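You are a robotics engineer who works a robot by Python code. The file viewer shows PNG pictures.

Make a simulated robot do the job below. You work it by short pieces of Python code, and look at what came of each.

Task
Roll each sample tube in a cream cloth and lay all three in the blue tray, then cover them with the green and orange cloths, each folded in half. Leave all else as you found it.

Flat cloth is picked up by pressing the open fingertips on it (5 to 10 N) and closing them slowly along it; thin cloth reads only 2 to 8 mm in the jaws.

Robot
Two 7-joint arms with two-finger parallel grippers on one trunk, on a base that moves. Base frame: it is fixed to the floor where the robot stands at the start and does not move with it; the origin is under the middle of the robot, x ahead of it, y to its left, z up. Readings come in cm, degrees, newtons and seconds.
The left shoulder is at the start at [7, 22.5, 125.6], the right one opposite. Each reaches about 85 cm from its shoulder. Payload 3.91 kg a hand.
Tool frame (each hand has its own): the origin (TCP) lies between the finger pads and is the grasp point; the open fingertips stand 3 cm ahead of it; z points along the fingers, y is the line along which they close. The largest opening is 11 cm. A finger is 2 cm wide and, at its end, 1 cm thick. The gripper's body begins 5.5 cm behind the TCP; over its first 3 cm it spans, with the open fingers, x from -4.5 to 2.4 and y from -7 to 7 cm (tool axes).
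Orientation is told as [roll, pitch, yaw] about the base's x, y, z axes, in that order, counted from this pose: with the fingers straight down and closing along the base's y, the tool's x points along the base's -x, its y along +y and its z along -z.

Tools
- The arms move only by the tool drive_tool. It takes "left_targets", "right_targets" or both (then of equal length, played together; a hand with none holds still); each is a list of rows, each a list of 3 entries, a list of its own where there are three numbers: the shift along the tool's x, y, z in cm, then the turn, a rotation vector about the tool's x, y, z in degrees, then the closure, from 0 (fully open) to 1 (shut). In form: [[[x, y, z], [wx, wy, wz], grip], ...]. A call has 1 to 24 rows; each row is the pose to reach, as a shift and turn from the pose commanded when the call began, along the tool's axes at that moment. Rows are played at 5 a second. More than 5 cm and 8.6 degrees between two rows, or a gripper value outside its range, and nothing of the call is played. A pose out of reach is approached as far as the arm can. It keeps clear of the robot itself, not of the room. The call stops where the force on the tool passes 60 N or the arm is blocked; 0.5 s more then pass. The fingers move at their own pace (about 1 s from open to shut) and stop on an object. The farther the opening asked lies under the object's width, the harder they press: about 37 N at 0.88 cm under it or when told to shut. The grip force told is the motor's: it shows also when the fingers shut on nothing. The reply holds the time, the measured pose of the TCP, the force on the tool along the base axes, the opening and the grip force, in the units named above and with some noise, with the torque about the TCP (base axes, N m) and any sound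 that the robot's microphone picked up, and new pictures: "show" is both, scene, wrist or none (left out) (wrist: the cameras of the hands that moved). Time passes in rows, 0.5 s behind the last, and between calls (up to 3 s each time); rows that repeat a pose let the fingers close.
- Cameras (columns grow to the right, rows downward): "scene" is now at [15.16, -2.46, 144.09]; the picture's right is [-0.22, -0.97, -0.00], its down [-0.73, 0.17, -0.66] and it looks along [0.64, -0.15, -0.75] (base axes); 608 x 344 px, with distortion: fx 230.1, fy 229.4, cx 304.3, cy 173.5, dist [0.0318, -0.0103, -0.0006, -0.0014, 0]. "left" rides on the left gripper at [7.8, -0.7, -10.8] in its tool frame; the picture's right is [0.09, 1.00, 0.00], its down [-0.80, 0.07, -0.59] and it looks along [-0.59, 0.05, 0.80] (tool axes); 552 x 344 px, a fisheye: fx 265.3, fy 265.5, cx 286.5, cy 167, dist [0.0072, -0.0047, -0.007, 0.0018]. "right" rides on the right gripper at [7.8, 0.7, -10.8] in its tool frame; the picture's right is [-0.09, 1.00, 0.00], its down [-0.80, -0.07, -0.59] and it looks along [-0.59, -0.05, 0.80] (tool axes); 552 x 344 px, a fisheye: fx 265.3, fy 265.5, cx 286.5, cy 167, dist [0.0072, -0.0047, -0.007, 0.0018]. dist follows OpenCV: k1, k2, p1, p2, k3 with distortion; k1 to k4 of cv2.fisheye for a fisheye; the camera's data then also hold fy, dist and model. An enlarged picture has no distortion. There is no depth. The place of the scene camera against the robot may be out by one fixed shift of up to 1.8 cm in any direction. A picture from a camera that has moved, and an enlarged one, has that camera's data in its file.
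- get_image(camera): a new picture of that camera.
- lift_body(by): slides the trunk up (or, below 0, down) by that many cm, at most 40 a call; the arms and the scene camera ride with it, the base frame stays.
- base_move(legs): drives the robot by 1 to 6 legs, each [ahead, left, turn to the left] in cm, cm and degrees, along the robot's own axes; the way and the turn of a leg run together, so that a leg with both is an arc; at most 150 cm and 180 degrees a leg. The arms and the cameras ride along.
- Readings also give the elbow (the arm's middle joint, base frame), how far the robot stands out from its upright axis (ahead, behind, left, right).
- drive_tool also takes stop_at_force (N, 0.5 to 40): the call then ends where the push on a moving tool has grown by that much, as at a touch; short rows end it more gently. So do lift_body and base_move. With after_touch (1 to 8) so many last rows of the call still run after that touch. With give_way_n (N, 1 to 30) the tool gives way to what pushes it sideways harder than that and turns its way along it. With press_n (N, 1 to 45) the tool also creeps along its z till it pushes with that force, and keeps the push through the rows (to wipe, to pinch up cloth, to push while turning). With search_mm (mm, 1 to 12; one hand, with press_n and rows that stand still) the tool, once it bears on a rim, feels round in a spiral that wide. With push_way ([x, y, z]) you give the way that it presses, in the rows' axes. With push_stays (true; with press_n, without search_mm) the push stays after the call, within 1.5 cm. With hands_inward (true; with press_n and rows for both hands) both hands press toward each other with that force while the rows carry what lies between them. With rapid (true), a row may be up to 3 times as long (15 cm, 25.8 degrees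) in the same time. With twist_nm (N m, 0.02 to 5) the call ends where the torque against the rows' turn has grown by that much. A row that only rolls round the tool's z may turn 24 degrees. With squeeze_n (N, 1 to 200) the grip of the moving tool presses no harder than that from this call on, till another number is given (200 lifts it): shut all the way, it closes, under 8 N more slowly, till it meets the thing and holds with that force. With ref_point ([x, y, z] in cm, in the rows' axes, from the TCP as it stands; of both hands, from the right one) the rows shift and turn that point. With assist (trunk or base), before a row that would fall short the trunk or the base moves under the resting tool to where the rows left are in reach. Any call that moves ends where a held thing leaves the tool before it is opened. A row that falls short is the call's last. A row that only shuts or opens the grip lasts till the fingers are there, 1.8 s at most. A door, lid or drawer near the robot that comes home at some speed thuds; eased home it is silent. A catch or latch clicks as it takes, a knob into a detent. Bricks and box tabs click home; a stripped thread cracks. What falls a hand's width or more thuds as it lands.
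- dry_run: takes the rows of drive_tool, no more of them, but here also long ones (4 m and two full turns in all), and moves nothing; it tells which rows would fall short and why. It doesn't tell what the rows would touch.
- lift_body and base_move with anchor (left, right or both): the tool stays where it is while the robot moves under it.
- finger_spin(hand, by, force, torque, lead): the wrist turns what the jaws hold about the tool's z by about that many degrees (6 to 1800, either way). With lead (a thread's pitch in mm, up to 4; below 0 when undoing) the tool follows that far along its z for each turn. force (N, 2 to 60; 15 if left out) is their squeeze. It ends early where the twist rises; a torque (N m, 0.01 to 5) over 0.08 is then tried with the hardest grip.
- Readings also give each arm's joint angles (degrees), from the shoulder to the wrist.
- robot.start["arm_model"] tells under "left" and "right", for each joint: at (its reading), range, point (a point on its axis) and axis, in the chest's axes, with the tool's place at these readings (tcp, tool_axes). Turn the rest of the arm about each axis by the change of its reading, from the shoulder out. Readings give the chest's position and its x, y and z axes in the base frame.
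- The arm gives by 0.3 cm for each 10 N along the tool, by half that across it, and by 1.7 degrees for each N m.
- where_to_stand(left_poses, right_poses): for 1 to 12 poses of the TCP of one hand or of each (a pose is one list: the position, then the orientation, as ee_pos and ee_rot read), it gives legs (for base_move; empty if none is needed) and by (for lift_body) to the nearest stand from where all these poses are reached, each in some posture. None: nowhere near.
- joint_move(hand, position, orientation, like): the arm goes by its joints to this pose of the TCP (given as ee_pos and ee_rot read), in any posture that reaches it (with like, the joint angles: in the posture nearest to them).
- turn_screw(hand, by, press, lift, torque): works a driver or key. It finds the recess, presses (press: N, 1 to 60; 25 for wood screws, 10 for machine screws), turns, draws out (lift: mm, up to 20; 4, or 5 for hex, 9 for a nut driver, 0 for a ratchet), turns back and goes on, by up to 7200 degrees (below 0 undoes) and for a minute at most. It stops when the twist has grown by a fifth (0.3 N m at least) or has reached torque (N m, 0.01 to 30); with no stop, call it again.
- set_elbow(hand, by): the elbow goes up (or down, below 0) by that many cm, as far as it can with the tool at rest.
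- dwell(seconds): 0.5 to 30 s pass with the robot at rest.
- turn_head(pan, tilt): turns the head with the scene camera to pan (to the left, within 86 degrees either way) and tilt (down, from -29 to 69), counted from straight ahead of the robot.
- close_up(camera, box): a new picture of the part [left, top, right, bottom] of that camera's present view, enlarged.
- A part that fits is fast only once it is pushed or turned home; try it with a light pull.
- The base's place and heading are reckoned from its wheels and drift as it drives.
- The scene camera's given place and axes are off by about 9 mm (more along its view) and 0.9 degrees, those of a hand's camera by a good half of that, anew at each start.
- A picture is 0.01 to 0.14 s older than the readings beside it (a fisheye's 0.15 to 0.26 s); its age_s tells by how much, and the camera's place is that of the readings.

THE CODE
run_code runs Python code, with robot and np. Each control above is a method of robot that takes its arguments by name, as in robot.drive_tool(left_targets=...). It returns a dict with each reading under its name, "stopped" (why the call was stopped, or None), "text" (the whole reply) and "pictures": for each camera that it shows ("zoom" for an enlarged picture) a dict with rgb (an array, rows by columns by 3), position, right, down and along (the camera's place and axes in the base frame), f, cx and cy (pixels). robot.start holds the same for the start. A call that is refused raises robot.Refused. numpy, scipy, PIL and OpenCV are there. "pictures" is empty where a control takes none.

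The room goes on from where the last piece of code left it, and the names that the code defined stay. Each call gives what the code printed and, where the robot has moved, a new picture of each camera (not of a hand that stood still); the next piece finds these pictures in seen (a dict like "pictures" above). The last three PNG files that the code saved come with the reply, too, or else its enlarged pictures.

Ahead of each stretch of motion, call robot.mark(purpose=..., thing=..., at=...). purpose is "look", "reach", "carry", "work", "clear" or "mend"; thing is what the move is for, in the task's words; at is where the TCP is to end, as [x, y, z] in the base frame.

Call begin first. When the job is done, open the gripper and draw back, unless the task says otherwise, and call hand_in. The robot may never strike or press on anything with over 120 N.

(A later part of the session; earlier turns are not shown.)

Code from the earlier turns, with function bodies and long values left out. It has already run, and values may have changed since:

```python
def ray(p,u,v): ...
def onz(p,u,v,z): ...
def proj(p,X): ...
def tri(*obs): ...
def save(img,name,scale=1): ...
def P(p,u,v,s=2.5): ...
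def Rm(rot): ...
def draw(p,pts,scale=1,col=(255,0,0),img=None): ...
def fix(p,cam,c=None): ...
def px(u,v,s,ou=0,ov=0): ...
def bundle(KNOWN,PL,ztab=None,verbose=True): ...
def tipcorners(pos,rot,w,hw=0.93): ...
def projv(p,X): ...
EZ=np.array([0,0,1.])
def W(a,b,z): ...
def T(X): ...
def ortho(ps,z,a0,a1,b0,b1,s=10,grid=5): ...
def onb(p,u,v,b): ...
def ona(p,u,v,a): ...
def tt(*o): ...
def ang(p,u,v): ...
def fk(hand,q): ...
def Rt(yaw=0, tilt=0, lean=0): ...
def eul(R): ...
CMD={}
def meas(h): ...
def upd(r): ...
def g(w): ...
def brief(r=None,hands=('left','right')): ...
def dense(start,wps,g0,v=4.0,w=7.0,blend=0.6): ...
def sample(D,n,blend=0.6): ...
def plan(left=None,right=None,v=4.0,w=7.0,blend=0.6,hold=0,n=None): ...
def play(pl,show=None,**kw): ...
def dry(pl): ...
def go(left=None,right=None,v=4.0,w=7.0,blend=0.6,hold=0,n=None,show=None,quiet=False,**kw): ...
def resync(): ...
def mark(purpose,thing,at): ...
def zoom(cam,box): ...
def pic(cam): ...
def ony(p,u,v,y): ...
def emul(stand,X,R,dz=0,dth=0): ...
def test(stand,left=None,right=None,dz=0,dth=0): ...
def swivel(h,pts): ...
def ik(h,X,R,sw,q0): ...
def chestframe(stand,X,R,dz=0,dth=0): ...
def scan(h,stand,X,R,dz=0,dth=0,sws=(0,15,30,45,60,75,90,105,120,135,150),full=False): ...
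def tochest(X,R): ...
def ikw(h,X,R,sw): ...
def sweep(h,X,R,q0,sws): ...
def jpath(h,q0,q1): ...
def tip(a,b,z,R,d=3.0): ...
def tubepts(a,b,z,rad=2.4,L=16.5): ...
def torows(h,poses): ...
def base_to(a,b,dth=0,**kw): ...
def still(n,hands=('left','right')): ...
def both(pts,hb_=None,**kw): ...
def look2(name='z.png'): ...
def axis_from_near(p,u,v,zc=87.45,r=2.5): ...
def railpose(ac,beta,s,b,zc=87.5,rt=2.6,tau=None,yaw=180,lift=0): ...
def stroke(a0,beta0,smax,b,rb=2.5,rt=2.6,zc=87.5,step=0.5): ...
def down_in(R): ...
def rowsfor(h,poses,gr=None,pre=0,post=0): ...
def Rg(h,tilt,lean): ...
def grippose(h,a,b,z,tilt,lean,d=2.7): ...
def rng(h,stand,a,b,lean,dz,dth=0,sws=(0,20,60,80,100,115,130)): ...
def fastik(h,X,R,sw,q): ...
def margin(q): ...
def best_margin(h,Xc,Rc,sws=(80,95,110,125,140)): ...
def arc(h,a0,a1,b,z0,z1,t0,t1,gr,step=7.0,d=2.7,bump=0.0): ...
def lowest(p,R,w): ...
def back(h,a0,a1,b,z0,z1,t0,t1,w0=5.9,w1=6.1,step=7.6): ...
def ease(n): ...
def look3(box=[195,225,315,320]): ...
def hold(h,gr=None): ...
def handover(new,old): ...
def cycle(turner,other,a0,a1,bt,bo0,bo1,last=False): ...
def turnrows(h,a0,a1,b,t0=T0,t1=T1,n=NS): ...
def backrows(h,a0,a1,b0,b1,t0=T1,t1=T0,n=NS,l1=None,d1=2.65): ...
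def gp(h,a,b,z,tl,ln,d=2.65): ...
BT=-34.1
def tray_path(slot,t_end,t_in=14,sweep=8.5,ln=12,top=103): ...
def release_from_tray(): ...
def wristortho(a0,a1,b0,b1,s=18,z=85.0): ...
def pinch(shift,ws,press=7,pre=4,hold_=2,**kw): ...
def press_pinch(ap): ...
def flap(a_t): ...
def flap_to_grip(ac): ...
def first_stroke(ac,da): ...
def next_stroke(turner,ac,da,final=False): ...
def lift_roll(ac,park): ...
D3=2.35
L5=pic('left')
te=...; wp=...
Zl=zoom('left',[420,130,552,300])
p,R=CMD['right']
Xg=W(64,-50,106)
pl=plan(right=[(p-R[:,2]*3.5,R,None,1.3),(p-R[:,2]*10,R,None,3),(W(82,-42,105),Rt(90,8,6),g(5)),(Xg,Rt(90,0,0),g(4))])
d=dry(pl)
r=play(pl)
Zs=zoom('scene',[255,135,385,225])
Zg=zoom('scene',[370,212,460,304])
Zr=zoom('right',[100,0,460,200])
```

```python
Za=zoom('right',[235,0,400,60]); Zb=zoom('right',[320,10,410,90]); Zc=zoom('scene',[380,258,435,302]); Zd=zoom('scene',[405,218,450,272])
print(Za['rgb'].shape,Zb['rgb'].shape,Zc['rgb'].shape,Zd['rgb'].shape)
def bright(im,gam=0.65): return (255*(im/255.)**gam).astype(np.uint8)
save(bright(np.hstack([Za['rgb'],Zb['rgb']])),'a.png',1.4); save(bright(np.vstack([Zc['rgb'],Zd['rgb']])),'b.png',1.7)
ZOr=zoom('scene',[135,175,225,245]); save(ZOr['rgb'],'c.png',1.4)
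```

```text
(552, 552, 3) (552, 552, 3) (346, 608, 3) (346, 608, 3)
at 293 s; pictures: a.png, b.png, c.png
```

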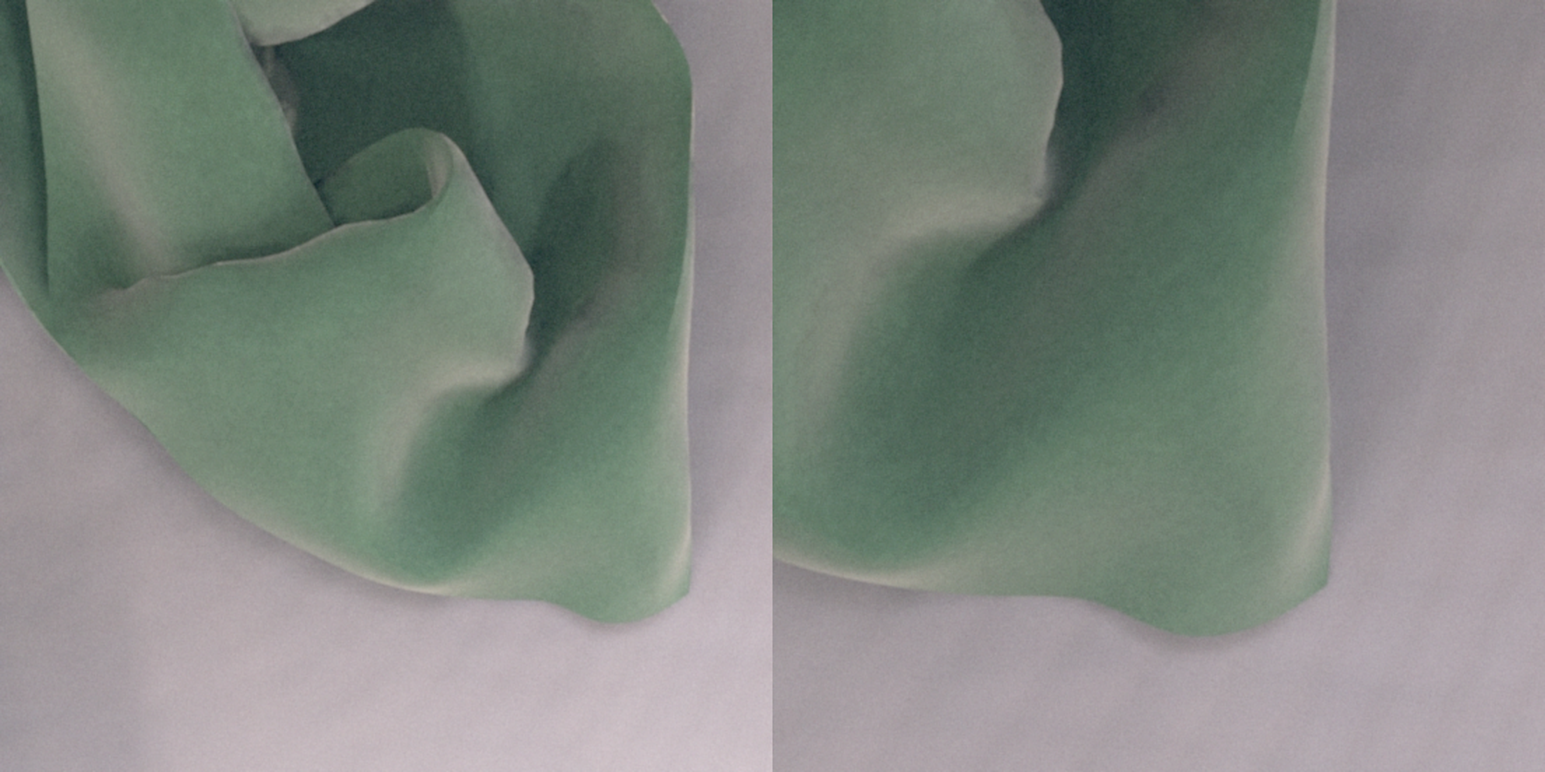

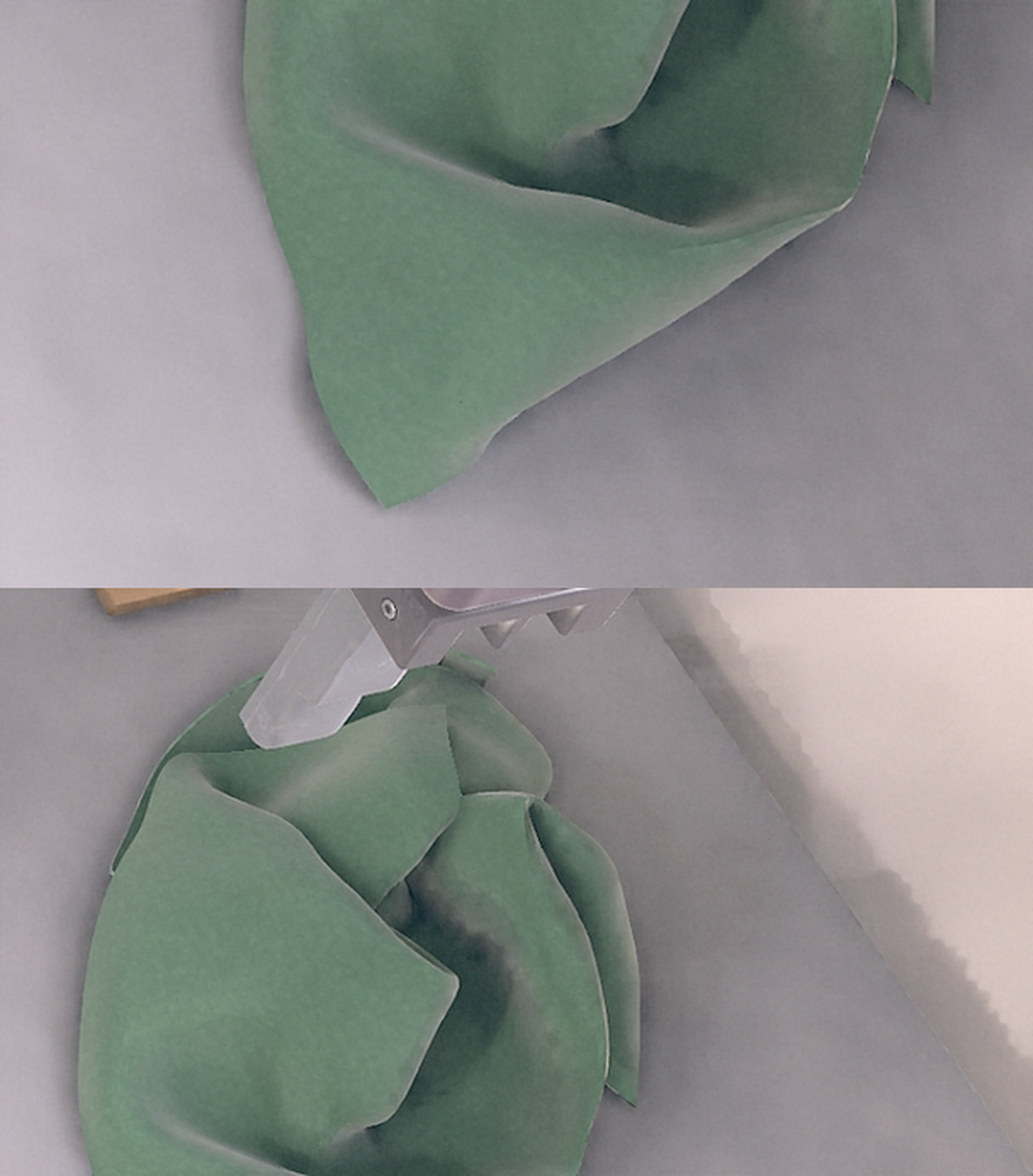

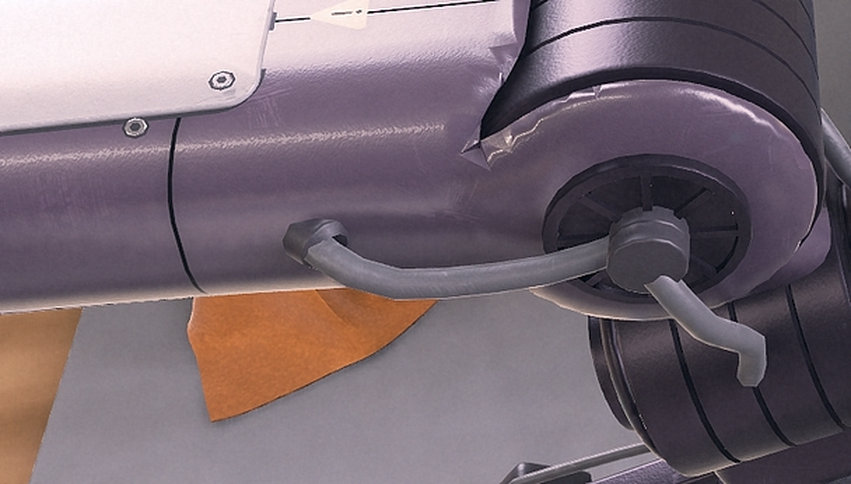

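```python
def curve_match(p1,uv,p2,poly):
    best=None
    poly=np.array(poly,float)
    for i in range(len(poly)-1):
        for s in np.linspace(0,1,21):
            q=poly[i]*(1-s)+poly[i+1]*s; X,e=tri((p1,*uv),(p2,*q))
            o1,d1=ray(p1,*uv);o2,d2=ray(p2,*q); n=np.cross(d1,d2); e=abs((o2-o1)@n)/np.linalg.norm(n)
            if best is None or e<best[0]: best=(e,X)
    return T(best[1]),round(float(best[0]),2)
print('K1',tt((Zb,*px(1328,583,1.4,552)),(Zc,*px(385,508,1.7))))
left2=[px(*q,1.7) for q in [(385,508),(345,450),(315,380),(300,295),(272,200),(246,90),(246,0)]]
for q in [(1265,622),(1200,636),(1140,622),(1085,600),(980,595),(880,583)]: print('left edge',curve_match(Zb,px(*q,1.4,552),Zc,left2))
right2=[px(*q,1.7) for q in [(385,508),(430,492),(470,468),(492,435),(600,365),(720,290),(850,205)]]
for q in [(1333,500),(1328,400),(1325,250),(1335,60)]: print('right edge',curve_match(Zb,px(*q,1.4,552),Zc,right2))
ZR6=zoom('right',[100,0,460,200])
print('peak',tt((Zg,*px(660,318,2)),(ZR6,*px(562,230,1.6))),'K2',tt((Zg,*px(652,122,2)),(ZR6,*px(356,124,1.6))),'K3',tt((Zg,*px(783,403,2)),(ZR6,*px(618,76,1.6))),'K4',tt((Zg,*px(686,100,2)),(ZR6,*px(343,29,1.6))))
```

```text
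K1 (array([ 50.35, -48.2 ,  84.68]), [0.1, 0.1])
left edge (array([ 51.63, -47.73,  85.23]), 0.0)
left edge (array([ 52.79, -47.65,  85.45]), 0.0)
left edge (array([ 53.87, -47.97,  85.45]), 0.02)
left edge (array([ 54.74, -48.32,  85.07]), 0.0)
left edge (array([ 56.55, -48.57,  85.1 ]), 0.04)
left edge (array([ 58.31, -48.92,  85.18]), 0.03)
right edge (array([ 50.41, -49.4 ,  84.2 ]), 0.01)
right edge (array([ 51.09, -51.18,  85.06]), 0.03)
right edge (array([ 51.62, -53.34,  85.27]), 0.03)
right edge (array([ 52.21, -55.83,  86.15]), 0.0)
peak (array([ 58.64, -59.  ,  88.81]), [0.08, 0.08]) K2 (array([ 67.11, -63.45,  88.38]), [0.52, 0.52]) K3 (array([ 55.56, -64.62,  84.47]), [0.12, 0.12]) K4 (array([ 67.51, -65.98,  87.95]), [0.07, 0.07])
at 293 s; pictures: 396_zoom.png
```

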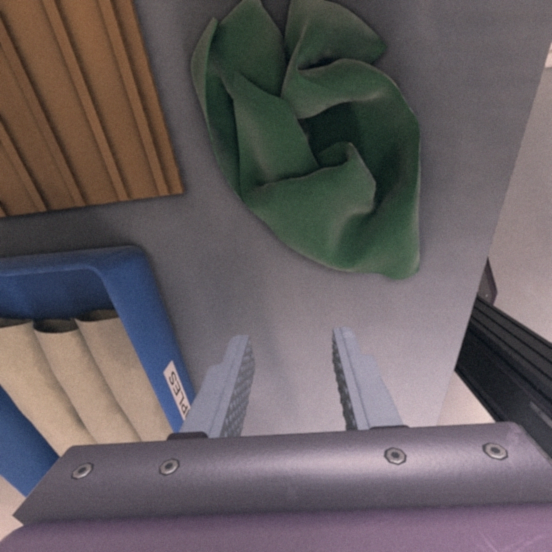

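```python
K1=np.array([50.45,-48.2]); inw=np.array([0.75,-0.66]); inw/=np.linalg.norm(inw); c=K1+2.3*inw
RK=Rt(-41)
print(T(RK[:,0]))
app=[(W(57,-46,100),Rt(25),g(3.4)),(W(c[0],c[1],95),Rt(-35),g(3.4)),(W(c[0],c[1],91),RK,g(3.4),2)]
pl=plan(right=app,w=7.5); dry(pl)
for Rend in [Rt(90,0,45),Rt(90,30,30),Rt(90,45,0),Rt(0,45,0)]:
    up=plan(right=app+[(W(c[0],c[1],88),RK,None),(W(54,-47,98),Rt(-20),None),(W(60,-35,112),Rt(30,15,10),None),(tip(68,-16,127,Rend),Rend,None)])
    dry(up)
```

```text
[-0.75  0.66  0.  ]
dry(21 rows): every row is in reach
dry(43 rows): right hand would fall short: row 18, 19 (row 18: joint 4, 5 at its end (1 is at the shoulder); short by 2.6 cm and 7.0 degrees; another posture of the arm reaches the last pose; with assist the robot looks for a place from which the rows are in reach)
dry(41 rows): right hand would fall short: row 18, 19, 20, 21, 22, 23, 24 (row 18: joint 4, 5 at its end (1 is at the shoulder); short by 1.8 cm and 5.0 degrees; another posture of the arm reaches the last pose; with assist the robot looks for a place from which the rows are in reach)
dry(44 rows): right hand would fall short: row 18, 19, 20, 21, 22, 23, 24 (row 18: joint 4, 5 at its end (1 is at the shoulder); short by 5.1 cm and 14.0 degrees; the last pose is in reach with the trunk moved by -5.0 cm; with assist the robot looks for a place from which the rows are in reach)
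dry(40 rows): right hand would fall short: row 19, 20, 21, 22, 23, 24 (row 19: joint 4, 5 at its end (1 is at the shoulder); short by 2.8 cm and 7.0 degrees; the last pose is in reach with the trunk moved by -5.0 cm; with assist the robot looks for a place from which the rows are in reach)
at 293 s; pictures: scene
```

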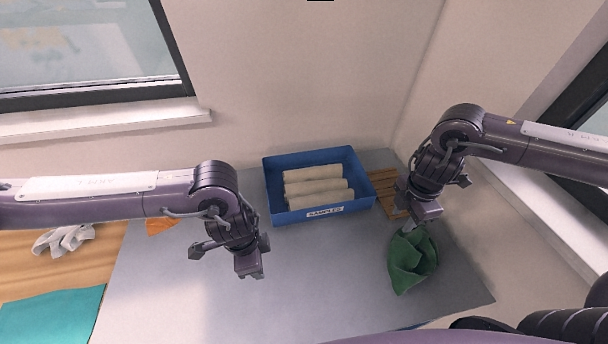

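```python
RLw=Rt(-90,10,-45)
for Rend,Xe in [(Rt(90,15,55),(69,-6,127)),(Rt(70,25,50),(69,-6,127)),(Rt(60,30,45),(70,-8,126))]:
    lift=[(W(54,-47,97),Rt(-25),None),(W(64,-33,105),Rt(20,10,15),None),(W(68,-20,115),Rt(55,20,35),None),(tip(*Xe,Rend),Rend,None)]
    up=plan(right=app+[(W(c[0],c[1],88),RK,None)]+lift,left=[(W(64,5,103),Rt(-90,0,-15),None),(W(66,22,105),RLw,None),(W(66,22.1,105),RLw,None,0.01)])
    dry(up)
```

```text
dry(42 rows): every row is in reach
dry(42 rows): every row is in reach
dry(41 rows): every row is in reach
at 293 s; pictures: scene
```

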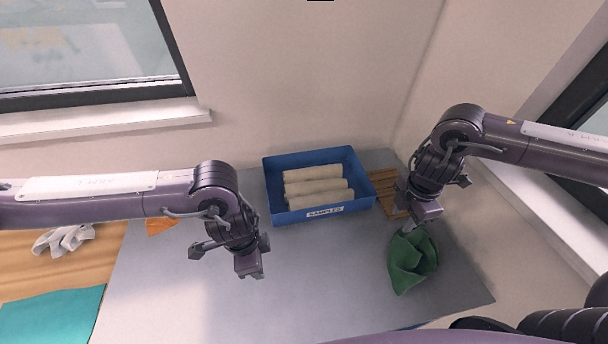

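```python
mark('reach','green cloth',W(c[0],c[1],88))
r=play(pl); brief(r,['right'])
def fingerprint(p,R,w,z=85.1):
    out=[]
    for sy in(-1,1):
        for sx in(-1,1):
            for o in (0,1):
                X=p+R@np.array([sx*0.93,sy*(w/2+o),3.0]); X[2]=z; out.append(X)
    return out
Zr=zoom('right',[190,10,390,190]); save(draw(dict(Zr,rgb=bright(Zr['rgb'])),fingerprint(*CMD['right'],3.4)),'z.png',1.5)
```

```text
t 298.2 stopped: None
  right T [ 51.85 -49.78  91.05] rot [-0.4, -0.2, -47.5] F [ 0.99 -0.69 -0.9 ] w 3.29 gf 0.0 elb [ 37.26 -67.56 135.3 ] q [74.5, 84.1, -121.8, 121.6, -48.1, -24.6, 159.5]
  > right joints allow a turn about the tool's z of: [10.0, -330.0]
at 298 s; pictures: scene, right, z.png
```

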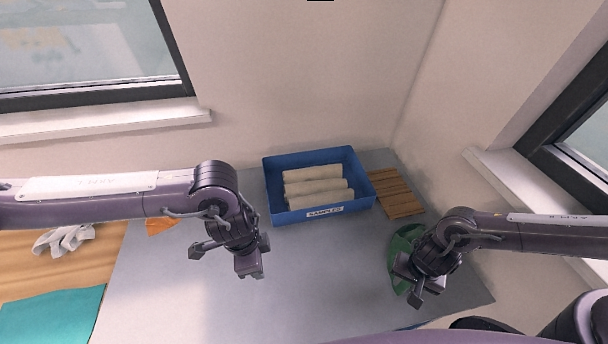

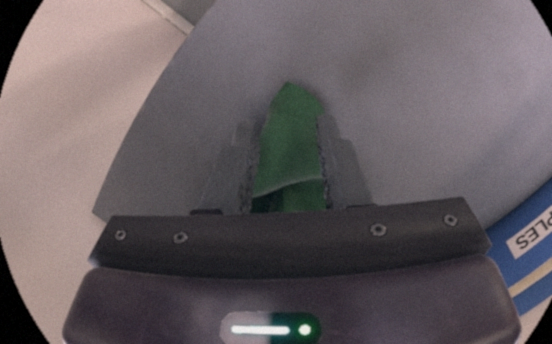

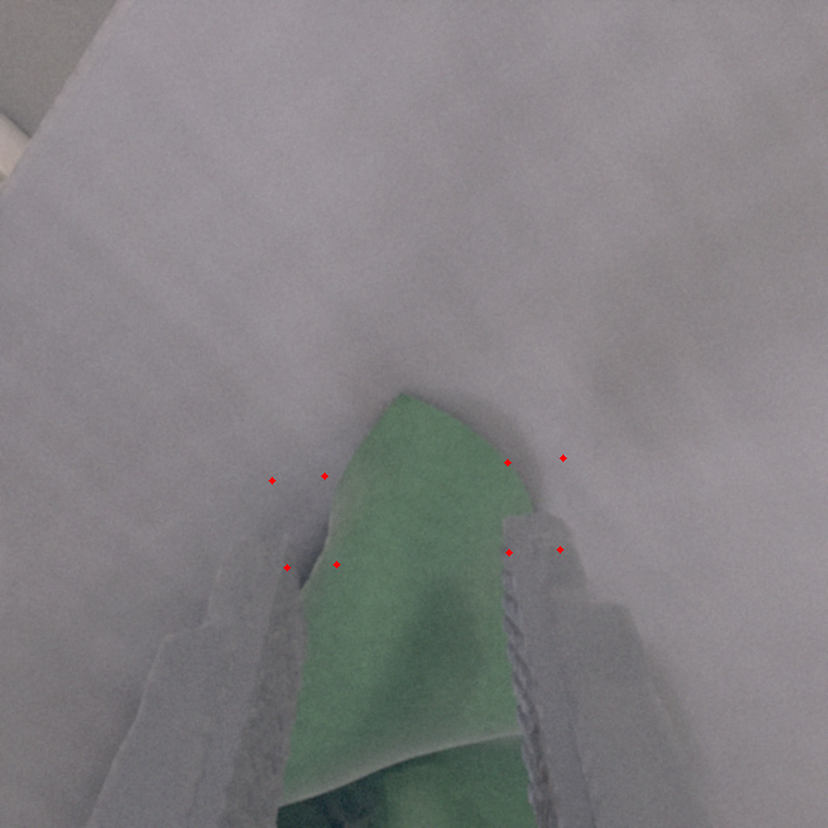

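```python
p,R=CMD['right']; pt=p+R[:,1]*0.25; pt[2]=88.2
r=go(right=[(pt+EZ*1.5,R,g(5.0)),(pt,R,g(5.0))],v=0.8,blend=0,quiet=True)
mark('work','pinch the corner of the green cloth',pt)
r=pinch({'right':np.zeros(3)},[4.2,3.4,2.6,1.8,0],press=5,pre=3,hold_=3)
Zr=zoom('right',[190,10,390,190]); save(bright(Zr['rgb']),'z.png',1.3)
```

```text
t 303.7 stopped: None
  right T [ 52.05 -49.62  87.89] rot [-0.1, -0.2, -47.6] F [-1.58  0.62  5.1 ] w 0.26 gf 26.2 elb [ 39.41 -67.   134.09] q [70.1, 79.2, -122.9, 116.3, -41.6, -24.4, 158.3]
  > right joints allow a turn about the tool's z of: [10.0, -330.0]
at 304 s; pictures: scene, right, z.png
```

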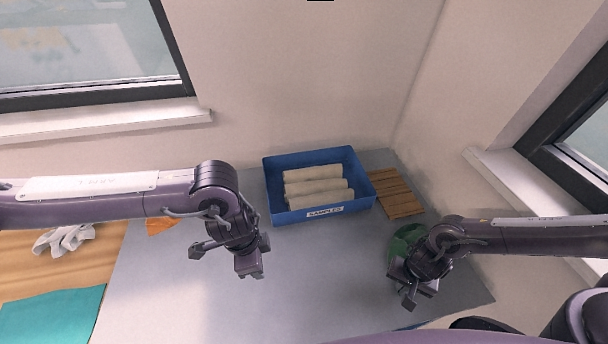

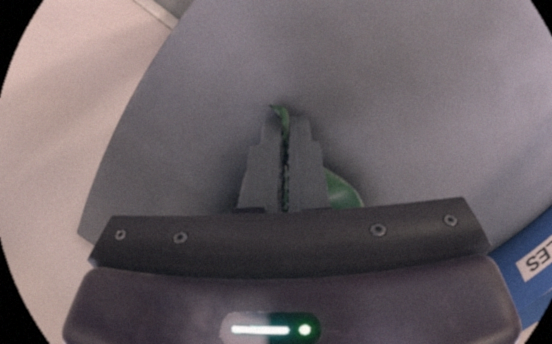

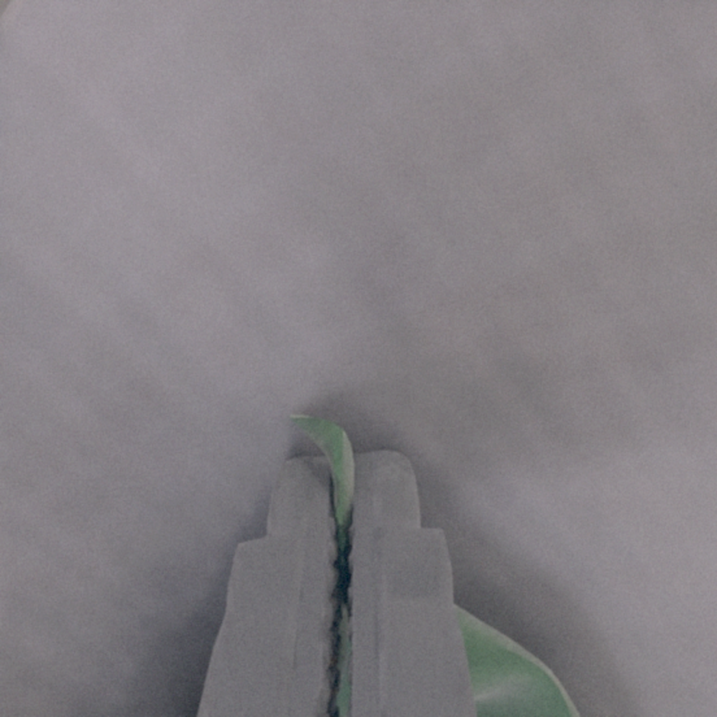

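```python
resync()
Rend=Rt(80,20,50); Xe=(69,-6,127)
lift=[(W(52.3,-49.3,91),RK,None,1.5),(W(54,-46,97),Rt(-25),None),(W(63,-33,105),Rt(20,10,15),None),(W(67,-20,115),Rt(55,20,35),None),(tip(*Xe,Rend),Rend,None)]
pl=plan(right=lift,left=[(W(64,5,103),Rt(-90,0,-15),None),(W(66,24,105),RLw,g(4)),(W(66,24.1,105),RLw,None,0.012)])
d=dry(pl); assert 'every row' in d['text']
mark('work','lift the green cloth to spread it',tip(*Xe,Rend))
r=play(pl); brief(r)
Zs=zoom('scene',[180,130,330,300]); save(bright(Zs['rgb'],0.8),'s.png',2)
Zl=zoom('left',[130,0,450,230]); save(bright(Zl['rgb'],0.8),'l.png',1.5)
```

```text
dry(23 rows): every row is in reach
t 309.5 stopped: None
  left T [ 66.06  24.11 104.94] rot [9.9, -45.0, -97.0] F [ 0.01 -0.1   2.5 ] w 3.92 gf 0.1 elb [ 34.15  37.1  136.9 ] q [81.1, 90.8, -104.5, 94.2, -50.6, 41.9, 12.8]
  right T [ 67.97  -8.16 128.56] rot [-7.6, -52.1, 67.3] F [0.08 1.82 0.6 ] w 0.26 gf 26.6 elb [ 56.41 -55.81 143.3 ] q [103.4, 40.5, -87.5, 127.6, -44.8, -8.2, 109.7]
  > left joints allow a turn about the tool's z of: [180.0, -150.0]
  > right joints allow a turn about the tool's z of: [70.0, -300.0]
at 311 s; pictures: scene, right, left, s.png, l.png
```

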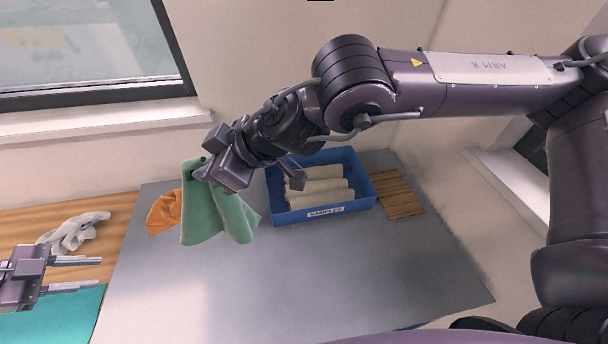

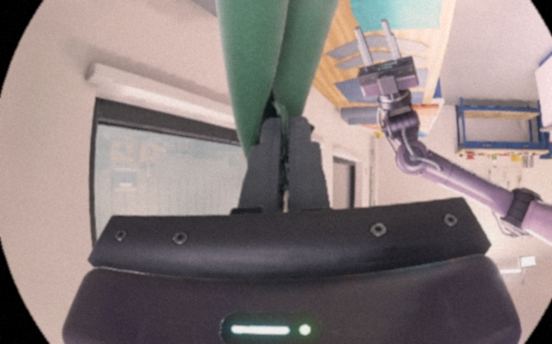

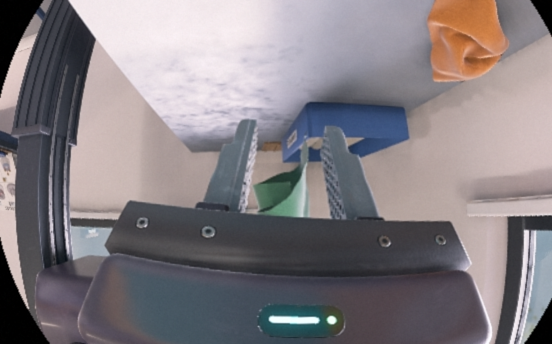

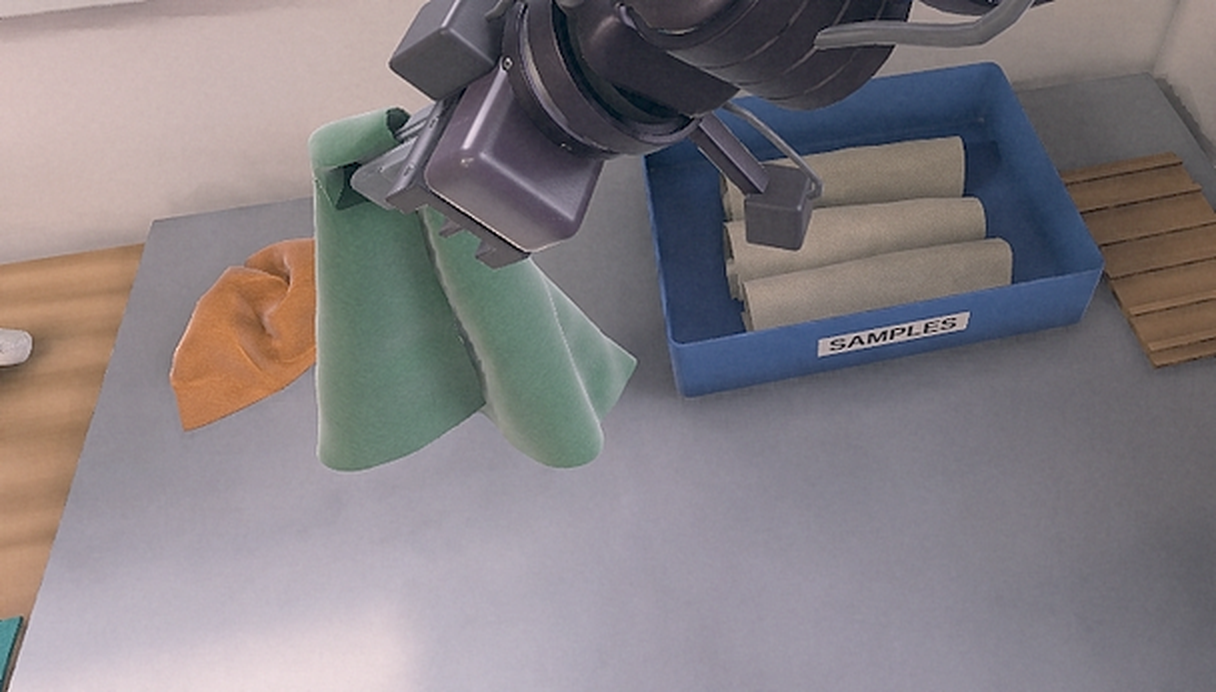

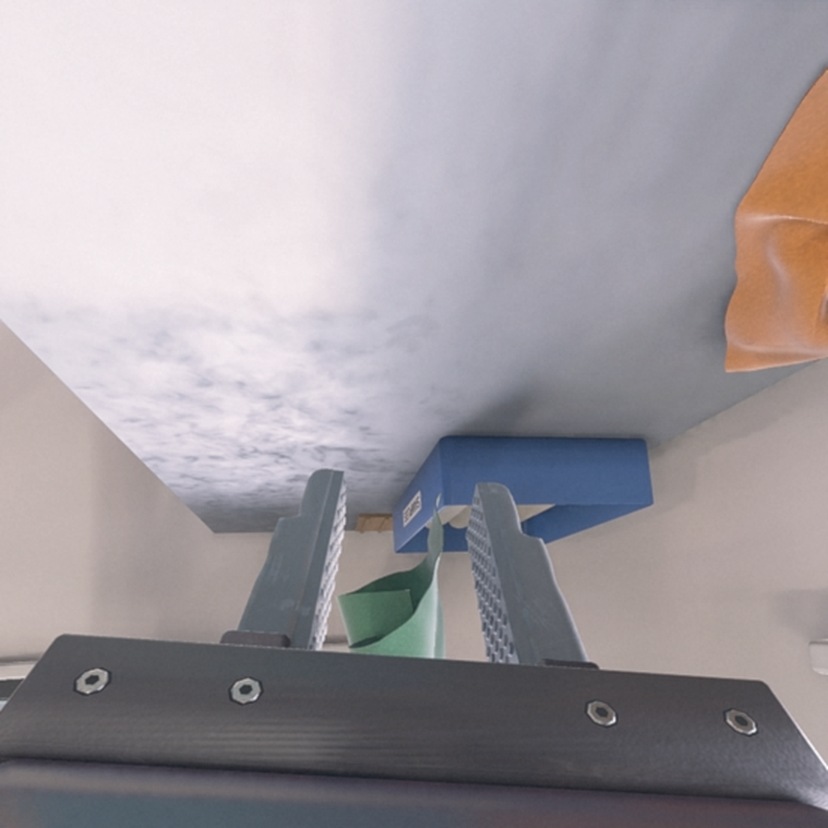

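```python
Zs=zoom('scene',[170,150,270,255]); save(bright(Zs['rgb'],0.8),'s.png',2.2)
Zl=zoom('left',[240,135,325,225]); save(bright(Zl['rgb'],0.8),'l.png',1.6)
Zr=zoom('right',[150,0,400,130]); save(bright(Zr['rgb'],0.7),'r.png',1.6)
```

```text
at 312 s; pictures: s.png, l.png, r.png
```

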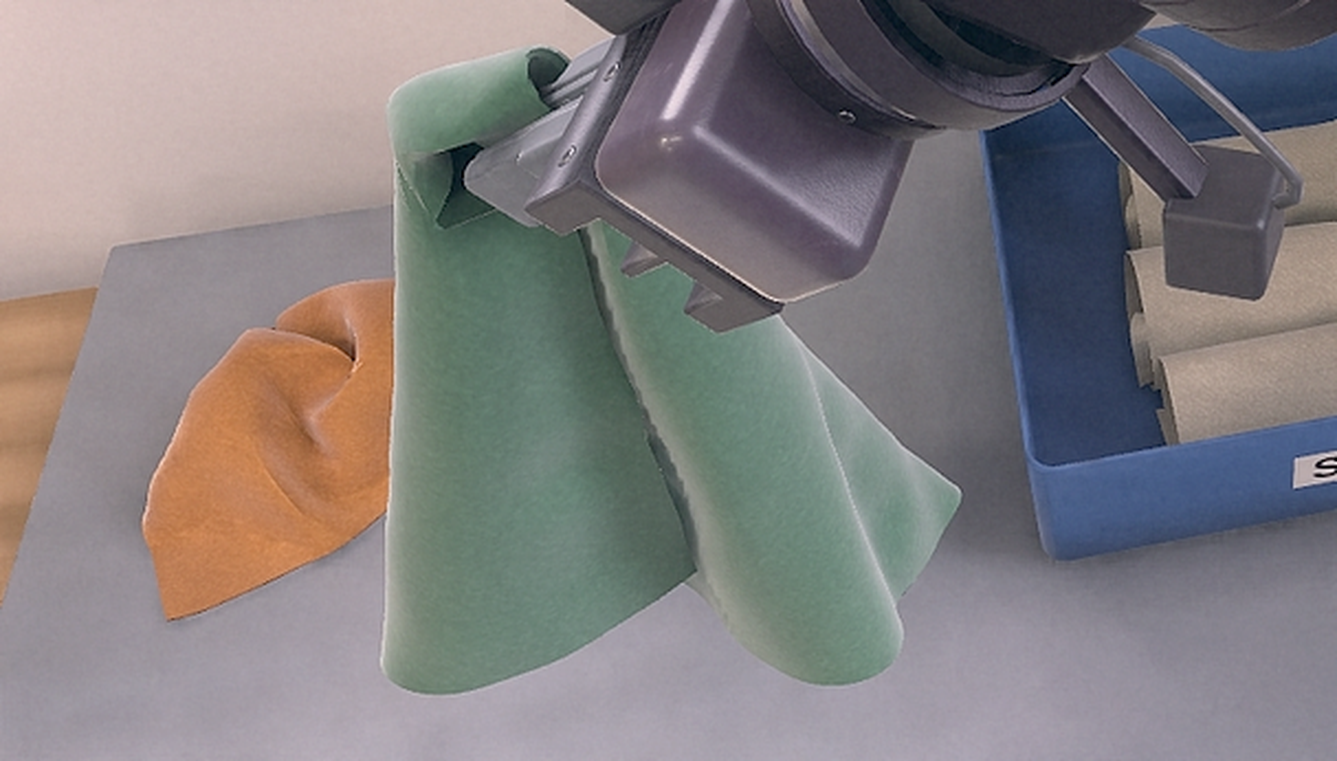

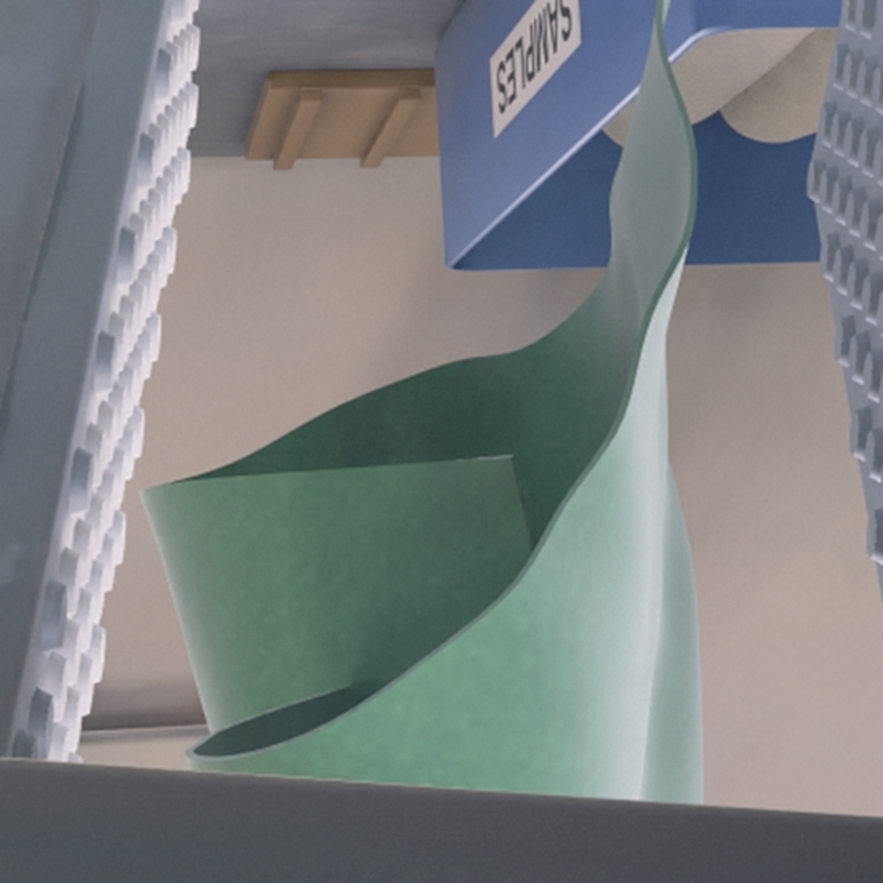

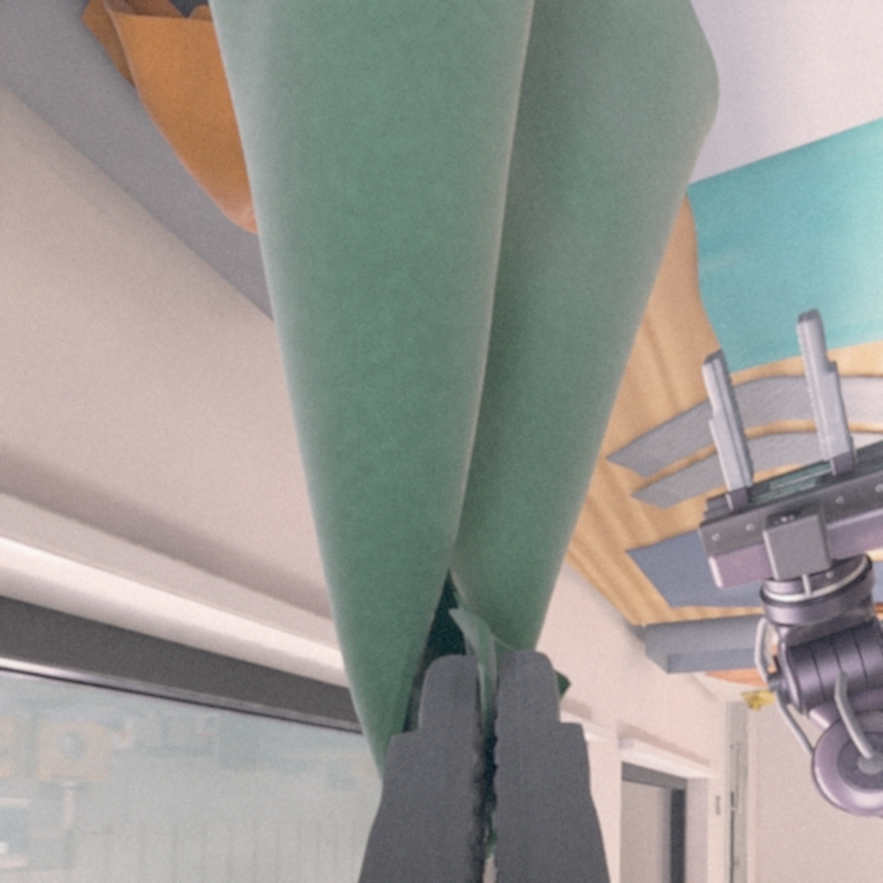

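```python
print('Ka',tt((Zs,*px(696,570,2.2)),(Zl,*px(352,687,1.6))))
Zl2=zoom('left',[275,110,335,170]); save(bright(Zl2['rgb'],0.8),'l.png',1.2)
lobe=[px(*q,1.6) for q in [(352,687),(270,710),(215,733),(188,750),(200,758),(260,753),(330,722),(400,680),(480,620),(530,565),(610,440)]]
for q in [(696,570),(640,600),(590,635),(530,668),(440,694),(383,665)]: print(q,curve_match(Zs,px(*q,2.2),Zl,lobe))
lobe2=[px(*q,1.6) for q in [(513,456),(400,467),(250,477),(143,491),(215,470),(340,405),(450,362),(520,350),(600,280),(612,200),(660,30)]]
for q in [(690,585),(740,650),(830,686),(903,640),(900,598),(935,545),(960,490)]: print(q,curve_match(Zs,px(*q,2.2),Zl,lobe2))
p,R=meas('right'); print('grip',T(p+R[:,2]*2.5), T(R[:,0]),T(R[:,1]),T(R[:,2]))
```

```text
Ka (array([ 68.8 ,  -5.43, 107.12]), [0.0, 0.0])
(696, 570) (array([ 68.8 ,  -5.43, 107.12]), 0.0)
(640, 600) (array([ 67.66,  -3.89, 107.85]), 0.01)
(590, 635) (array([ 66.68,  -2.45, 108.01]), 0.0)
(530, 668) (array([ 65.97,  -0.69, 107.97]), 0.0)
(440, 694) (array([ 65.86,   2.05, 107.61]), 0.0)
(383, 665) (array([ 67.54,   4.12, 107.03]), 0.01)
(690, 585) (array([ 71.37,  -3.92, 101.78]), 0.01)
(740, 650) (array([ 67.56,  -6.02, 103.5 ]), 0.01)
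(830, 686) (array([ 65.68,  -8.92, 103.44]), 0.02)
(903, 640) (array([ 67.05, -11.37, 102.97]), 0.0)
(900, 598) (array([ 69.18, -11.26, 101.98]), 0.0)
(935, 545) (array([ 71.61, -12.57, 101.  ]), 0.03)
(960, 490) (array([ 75.61, -13.48,  97.93]), 0.0)
grip [ 68.83  -6.37 127.04] [-0.17 -0.59 -0.79] [-0.92  0.37 -0.08] [ 0.34  0.72 -0.61]
at 312 s; pictures: l.png
```

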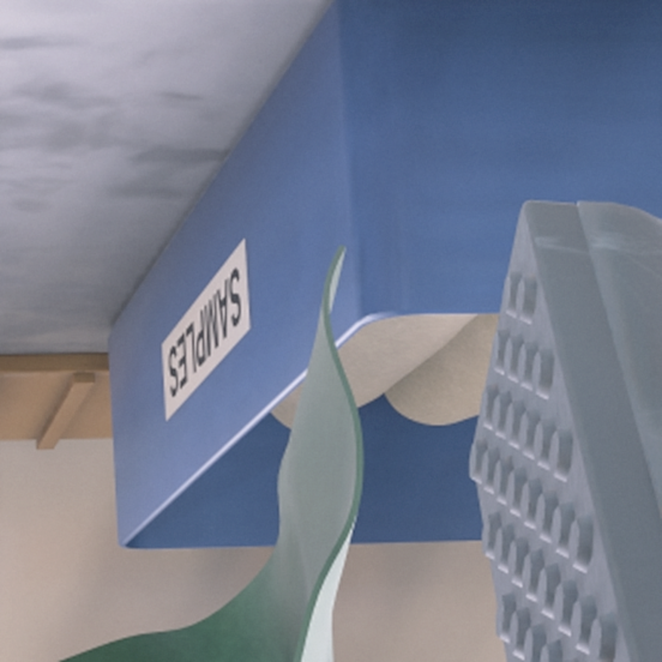

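```python
def Wv(v): return W(*v)
def unit(v): v=np.array(v,float); return v/np.linalg.norm(v)
def frame_from(z,x):
    z=unit(z); x=unit(np.array(x)-z*(np.array(x)@z)); return np.stack([x,np.cross(z,x),z],1)
Ka=np.array([68.8,-5.43,107.12]); e2=unit([-0.56,0.83,0]); 
pR,RR_=CMD['right']
for dz in (14,20):
  for el in (55,45,35):
    zt=Wv(-e2*np.cos(np.radians(el))+np.array([0,0,np.sin(np.radians(el))])); RG=frame_from(zt,-EZ)
    tipG=Wv(Ka+2.4*e2+np.array([0,0,2.6+dz])); PG=tipG-3*RG[:,2]
    pl=plan(right=[(pR+EZ*dz,RR_,None)],left=[(W(62,18,110),frame_from(Wv([0.4,-0.9,-0.1]),-EZ),None),(PG-RG[:,2]*8,RG,g(3)),(PG,RG,g(3))])
    print(dz,el,end=' '); dry(pl)
```

```text
14 55 dry(19 rows): every row is in reach
14 45 dry(18 rows): every row is in reach
14 35 dry(16 rows): every row is in reach
20 55 dry(19 rows): every row is in reach
20 45 dry(18 rows): every row is in reach
20 35 dry(16 rows): every row is in reach
at 312 s; pictures: scene
```

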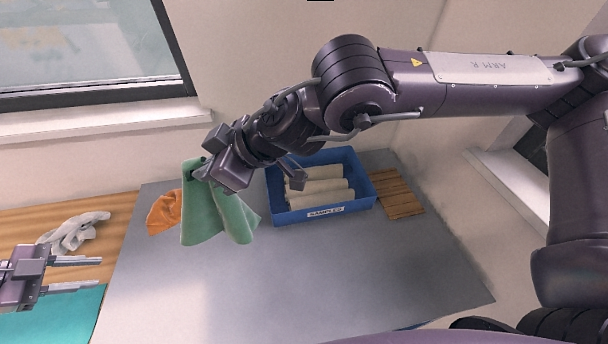

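```python
s=pic('scene')
save(s['rgb'],'s.png') if False else None
```

```text
at 312 s; pictures: none, as the robot has not moved
```

```python
s=pic('scene'); l=pic('left'); r_=pic('right')
save(s['rgb'],'s.png',2); save(l['rgb'],'l.png',2); save(r_['rgb'],'r.png',1.5)
brief()
print(Ka, e2 if 'e2' in globals() else None)
```

```text
t 309.5 stopped: None
  left T [ 66.06  24.11 104.94] rot [9.9, -45.0, -97.0] F [ 0.01 -0.1   2.5 ] w 3.92 gf 0.1 elb [ 34.15  37.1  136.9 ] q [81.1, 90.8, -104.5, 94.2, -50.6, 41.9, 12.8]
  right T [ 67.97  -8.16 128.56] rot [-7.6, -52.1, 67.3] F [0.08 1.82 0.6 ] w 0.26 gf 26.6 elb [ 56.41 -55.81 143.3 ] q [103.4, 40.5, -87.5, 127.6, -44.8, -8.2, 109.7]
  > left joints allow a turn about the tool's z of: [180.0, -150.0]
  > right joints allow a turn about the tool's z of: [70.0, -300.0]
[ 68.8   -5.43 107.12] [-0.56  0.83  0.  ]
at 312 s; pictures: s.png, l.png, r.png
```

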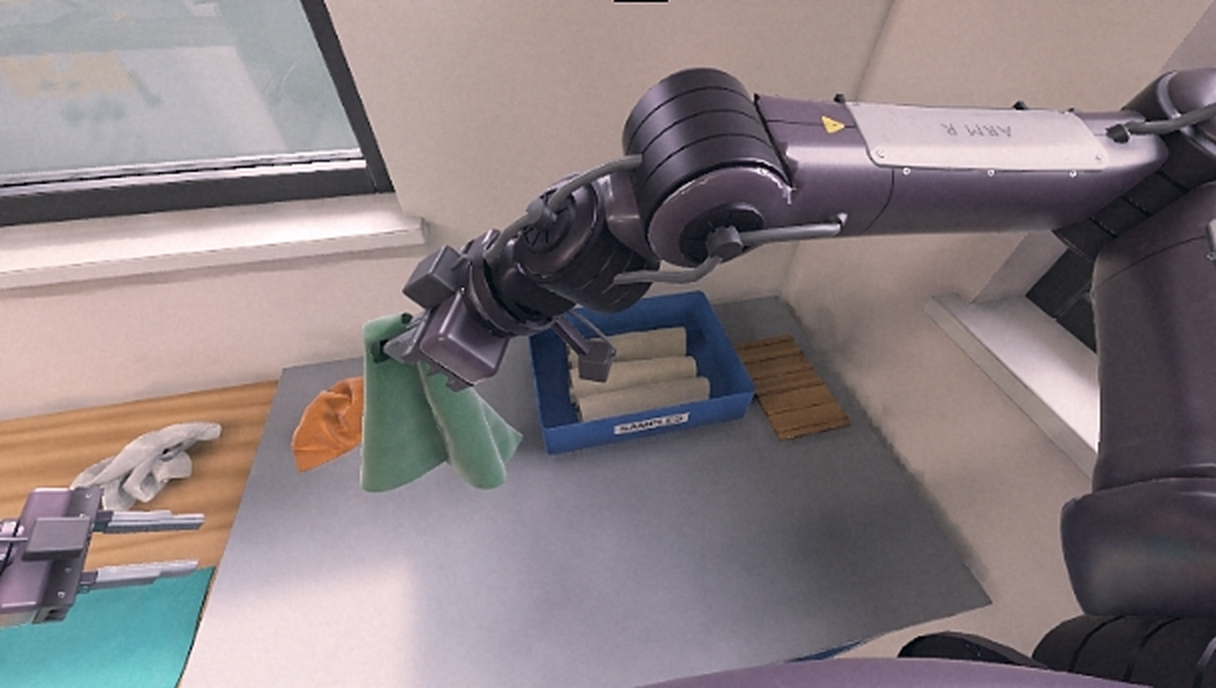

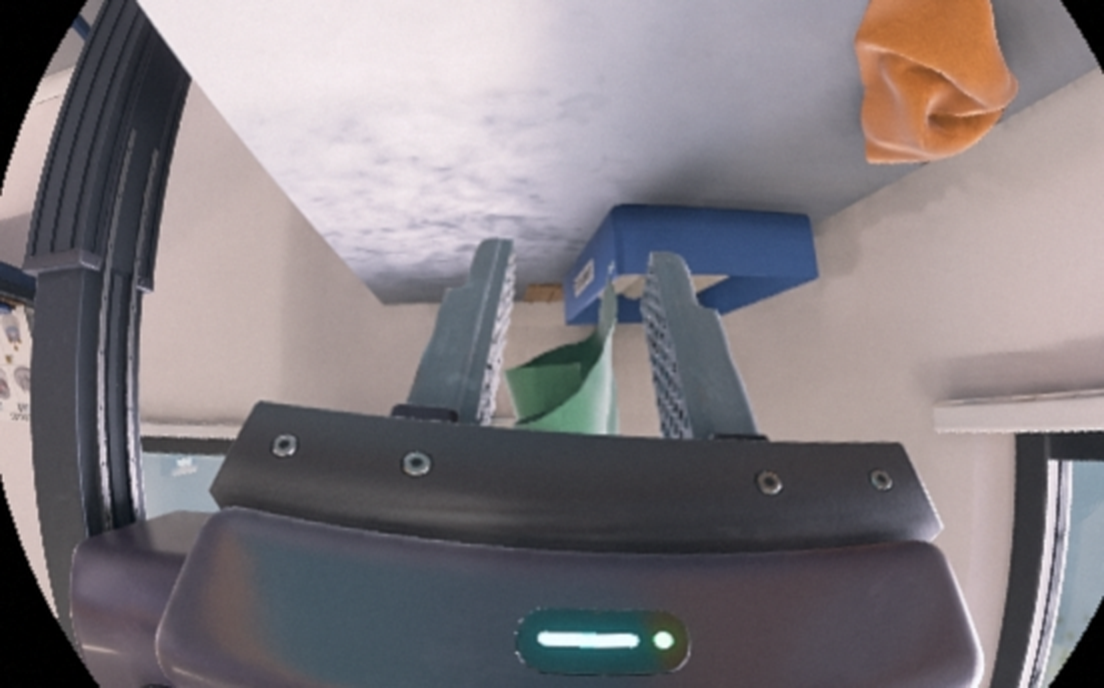

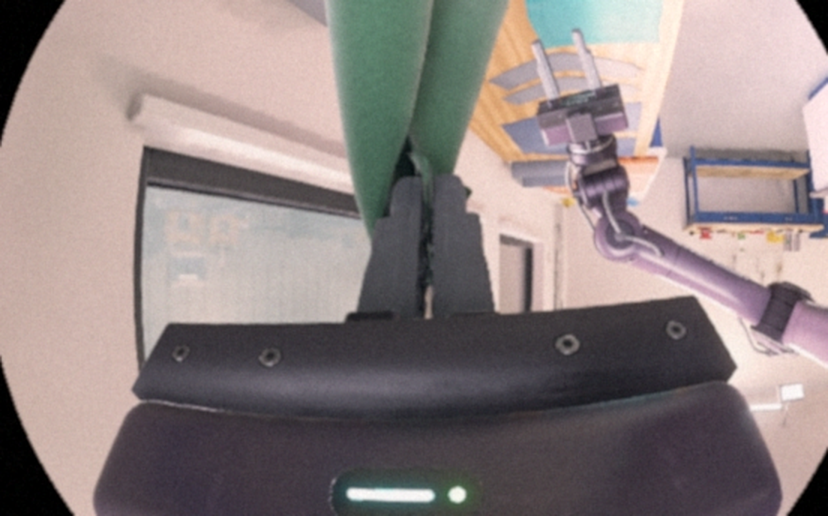

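```python
z1=zoom('scene',[160,140,290,260]); z2=zoom('right',[200,0,370,170]); z3=zoom('left',[235,115,335,225])
save(bright(z1['rgb'],0.8),'z1.png',1.6); save(bright(z2['rgb']),'z2.png',1.6); save(bright(z3['rgb'],0.8),'z3.png',1.6)
print(z1['rgb'].shape,z2['rgb'].shape)
for j in robot.start['arm_model']['left'].items(): print(j)
```

```text
(346, 608, 3) (552, 552, 3)
('at', [120.13, 8.27, -111.39, 81.39, -78.27, 31.73, 160.78])
('range', [[-66.0, 170.0], [-23.0, 147.0], [-147.0, 147.0], [2.0, 144.0], [-84.0, 84.0], [-115.0, 115.0], [-172.0, 172.0]])
('point', [[6.52, 15.71, 0.02], [6.52, 22.71, 0.01], [14.21, 24.02, 4.5], [32.74, 25.21, 14.51], [46.44, 0.42, 10.79], [50.21, 1.7, 4.43], [50.25, 1.69, -1.07]])
('axis', [[0.0, -1.0, 0.0017], [-0.5053, 0.0015, 0.863], [-0.854, -0.1448, -0.4998], [0.4252, 0.3595, -0.8306], [-0.7994, -0.2812, -0.5309], [-0.3291, 0.9443, -0.0046], [-0.0071, 0.0024, 1.0]])
('slides', [False, False, False, False, False, False, False])
('tcp', [50.34, 1.66, -14.57])
('tool_axes', [[-1.0, 0.0001, -0.0071], [0.0001, 1.0, -0.0024], [0.0071, -0.0024, -1.0]])
at 312 s; pictures: z1.png, z2.png, z3.png
```

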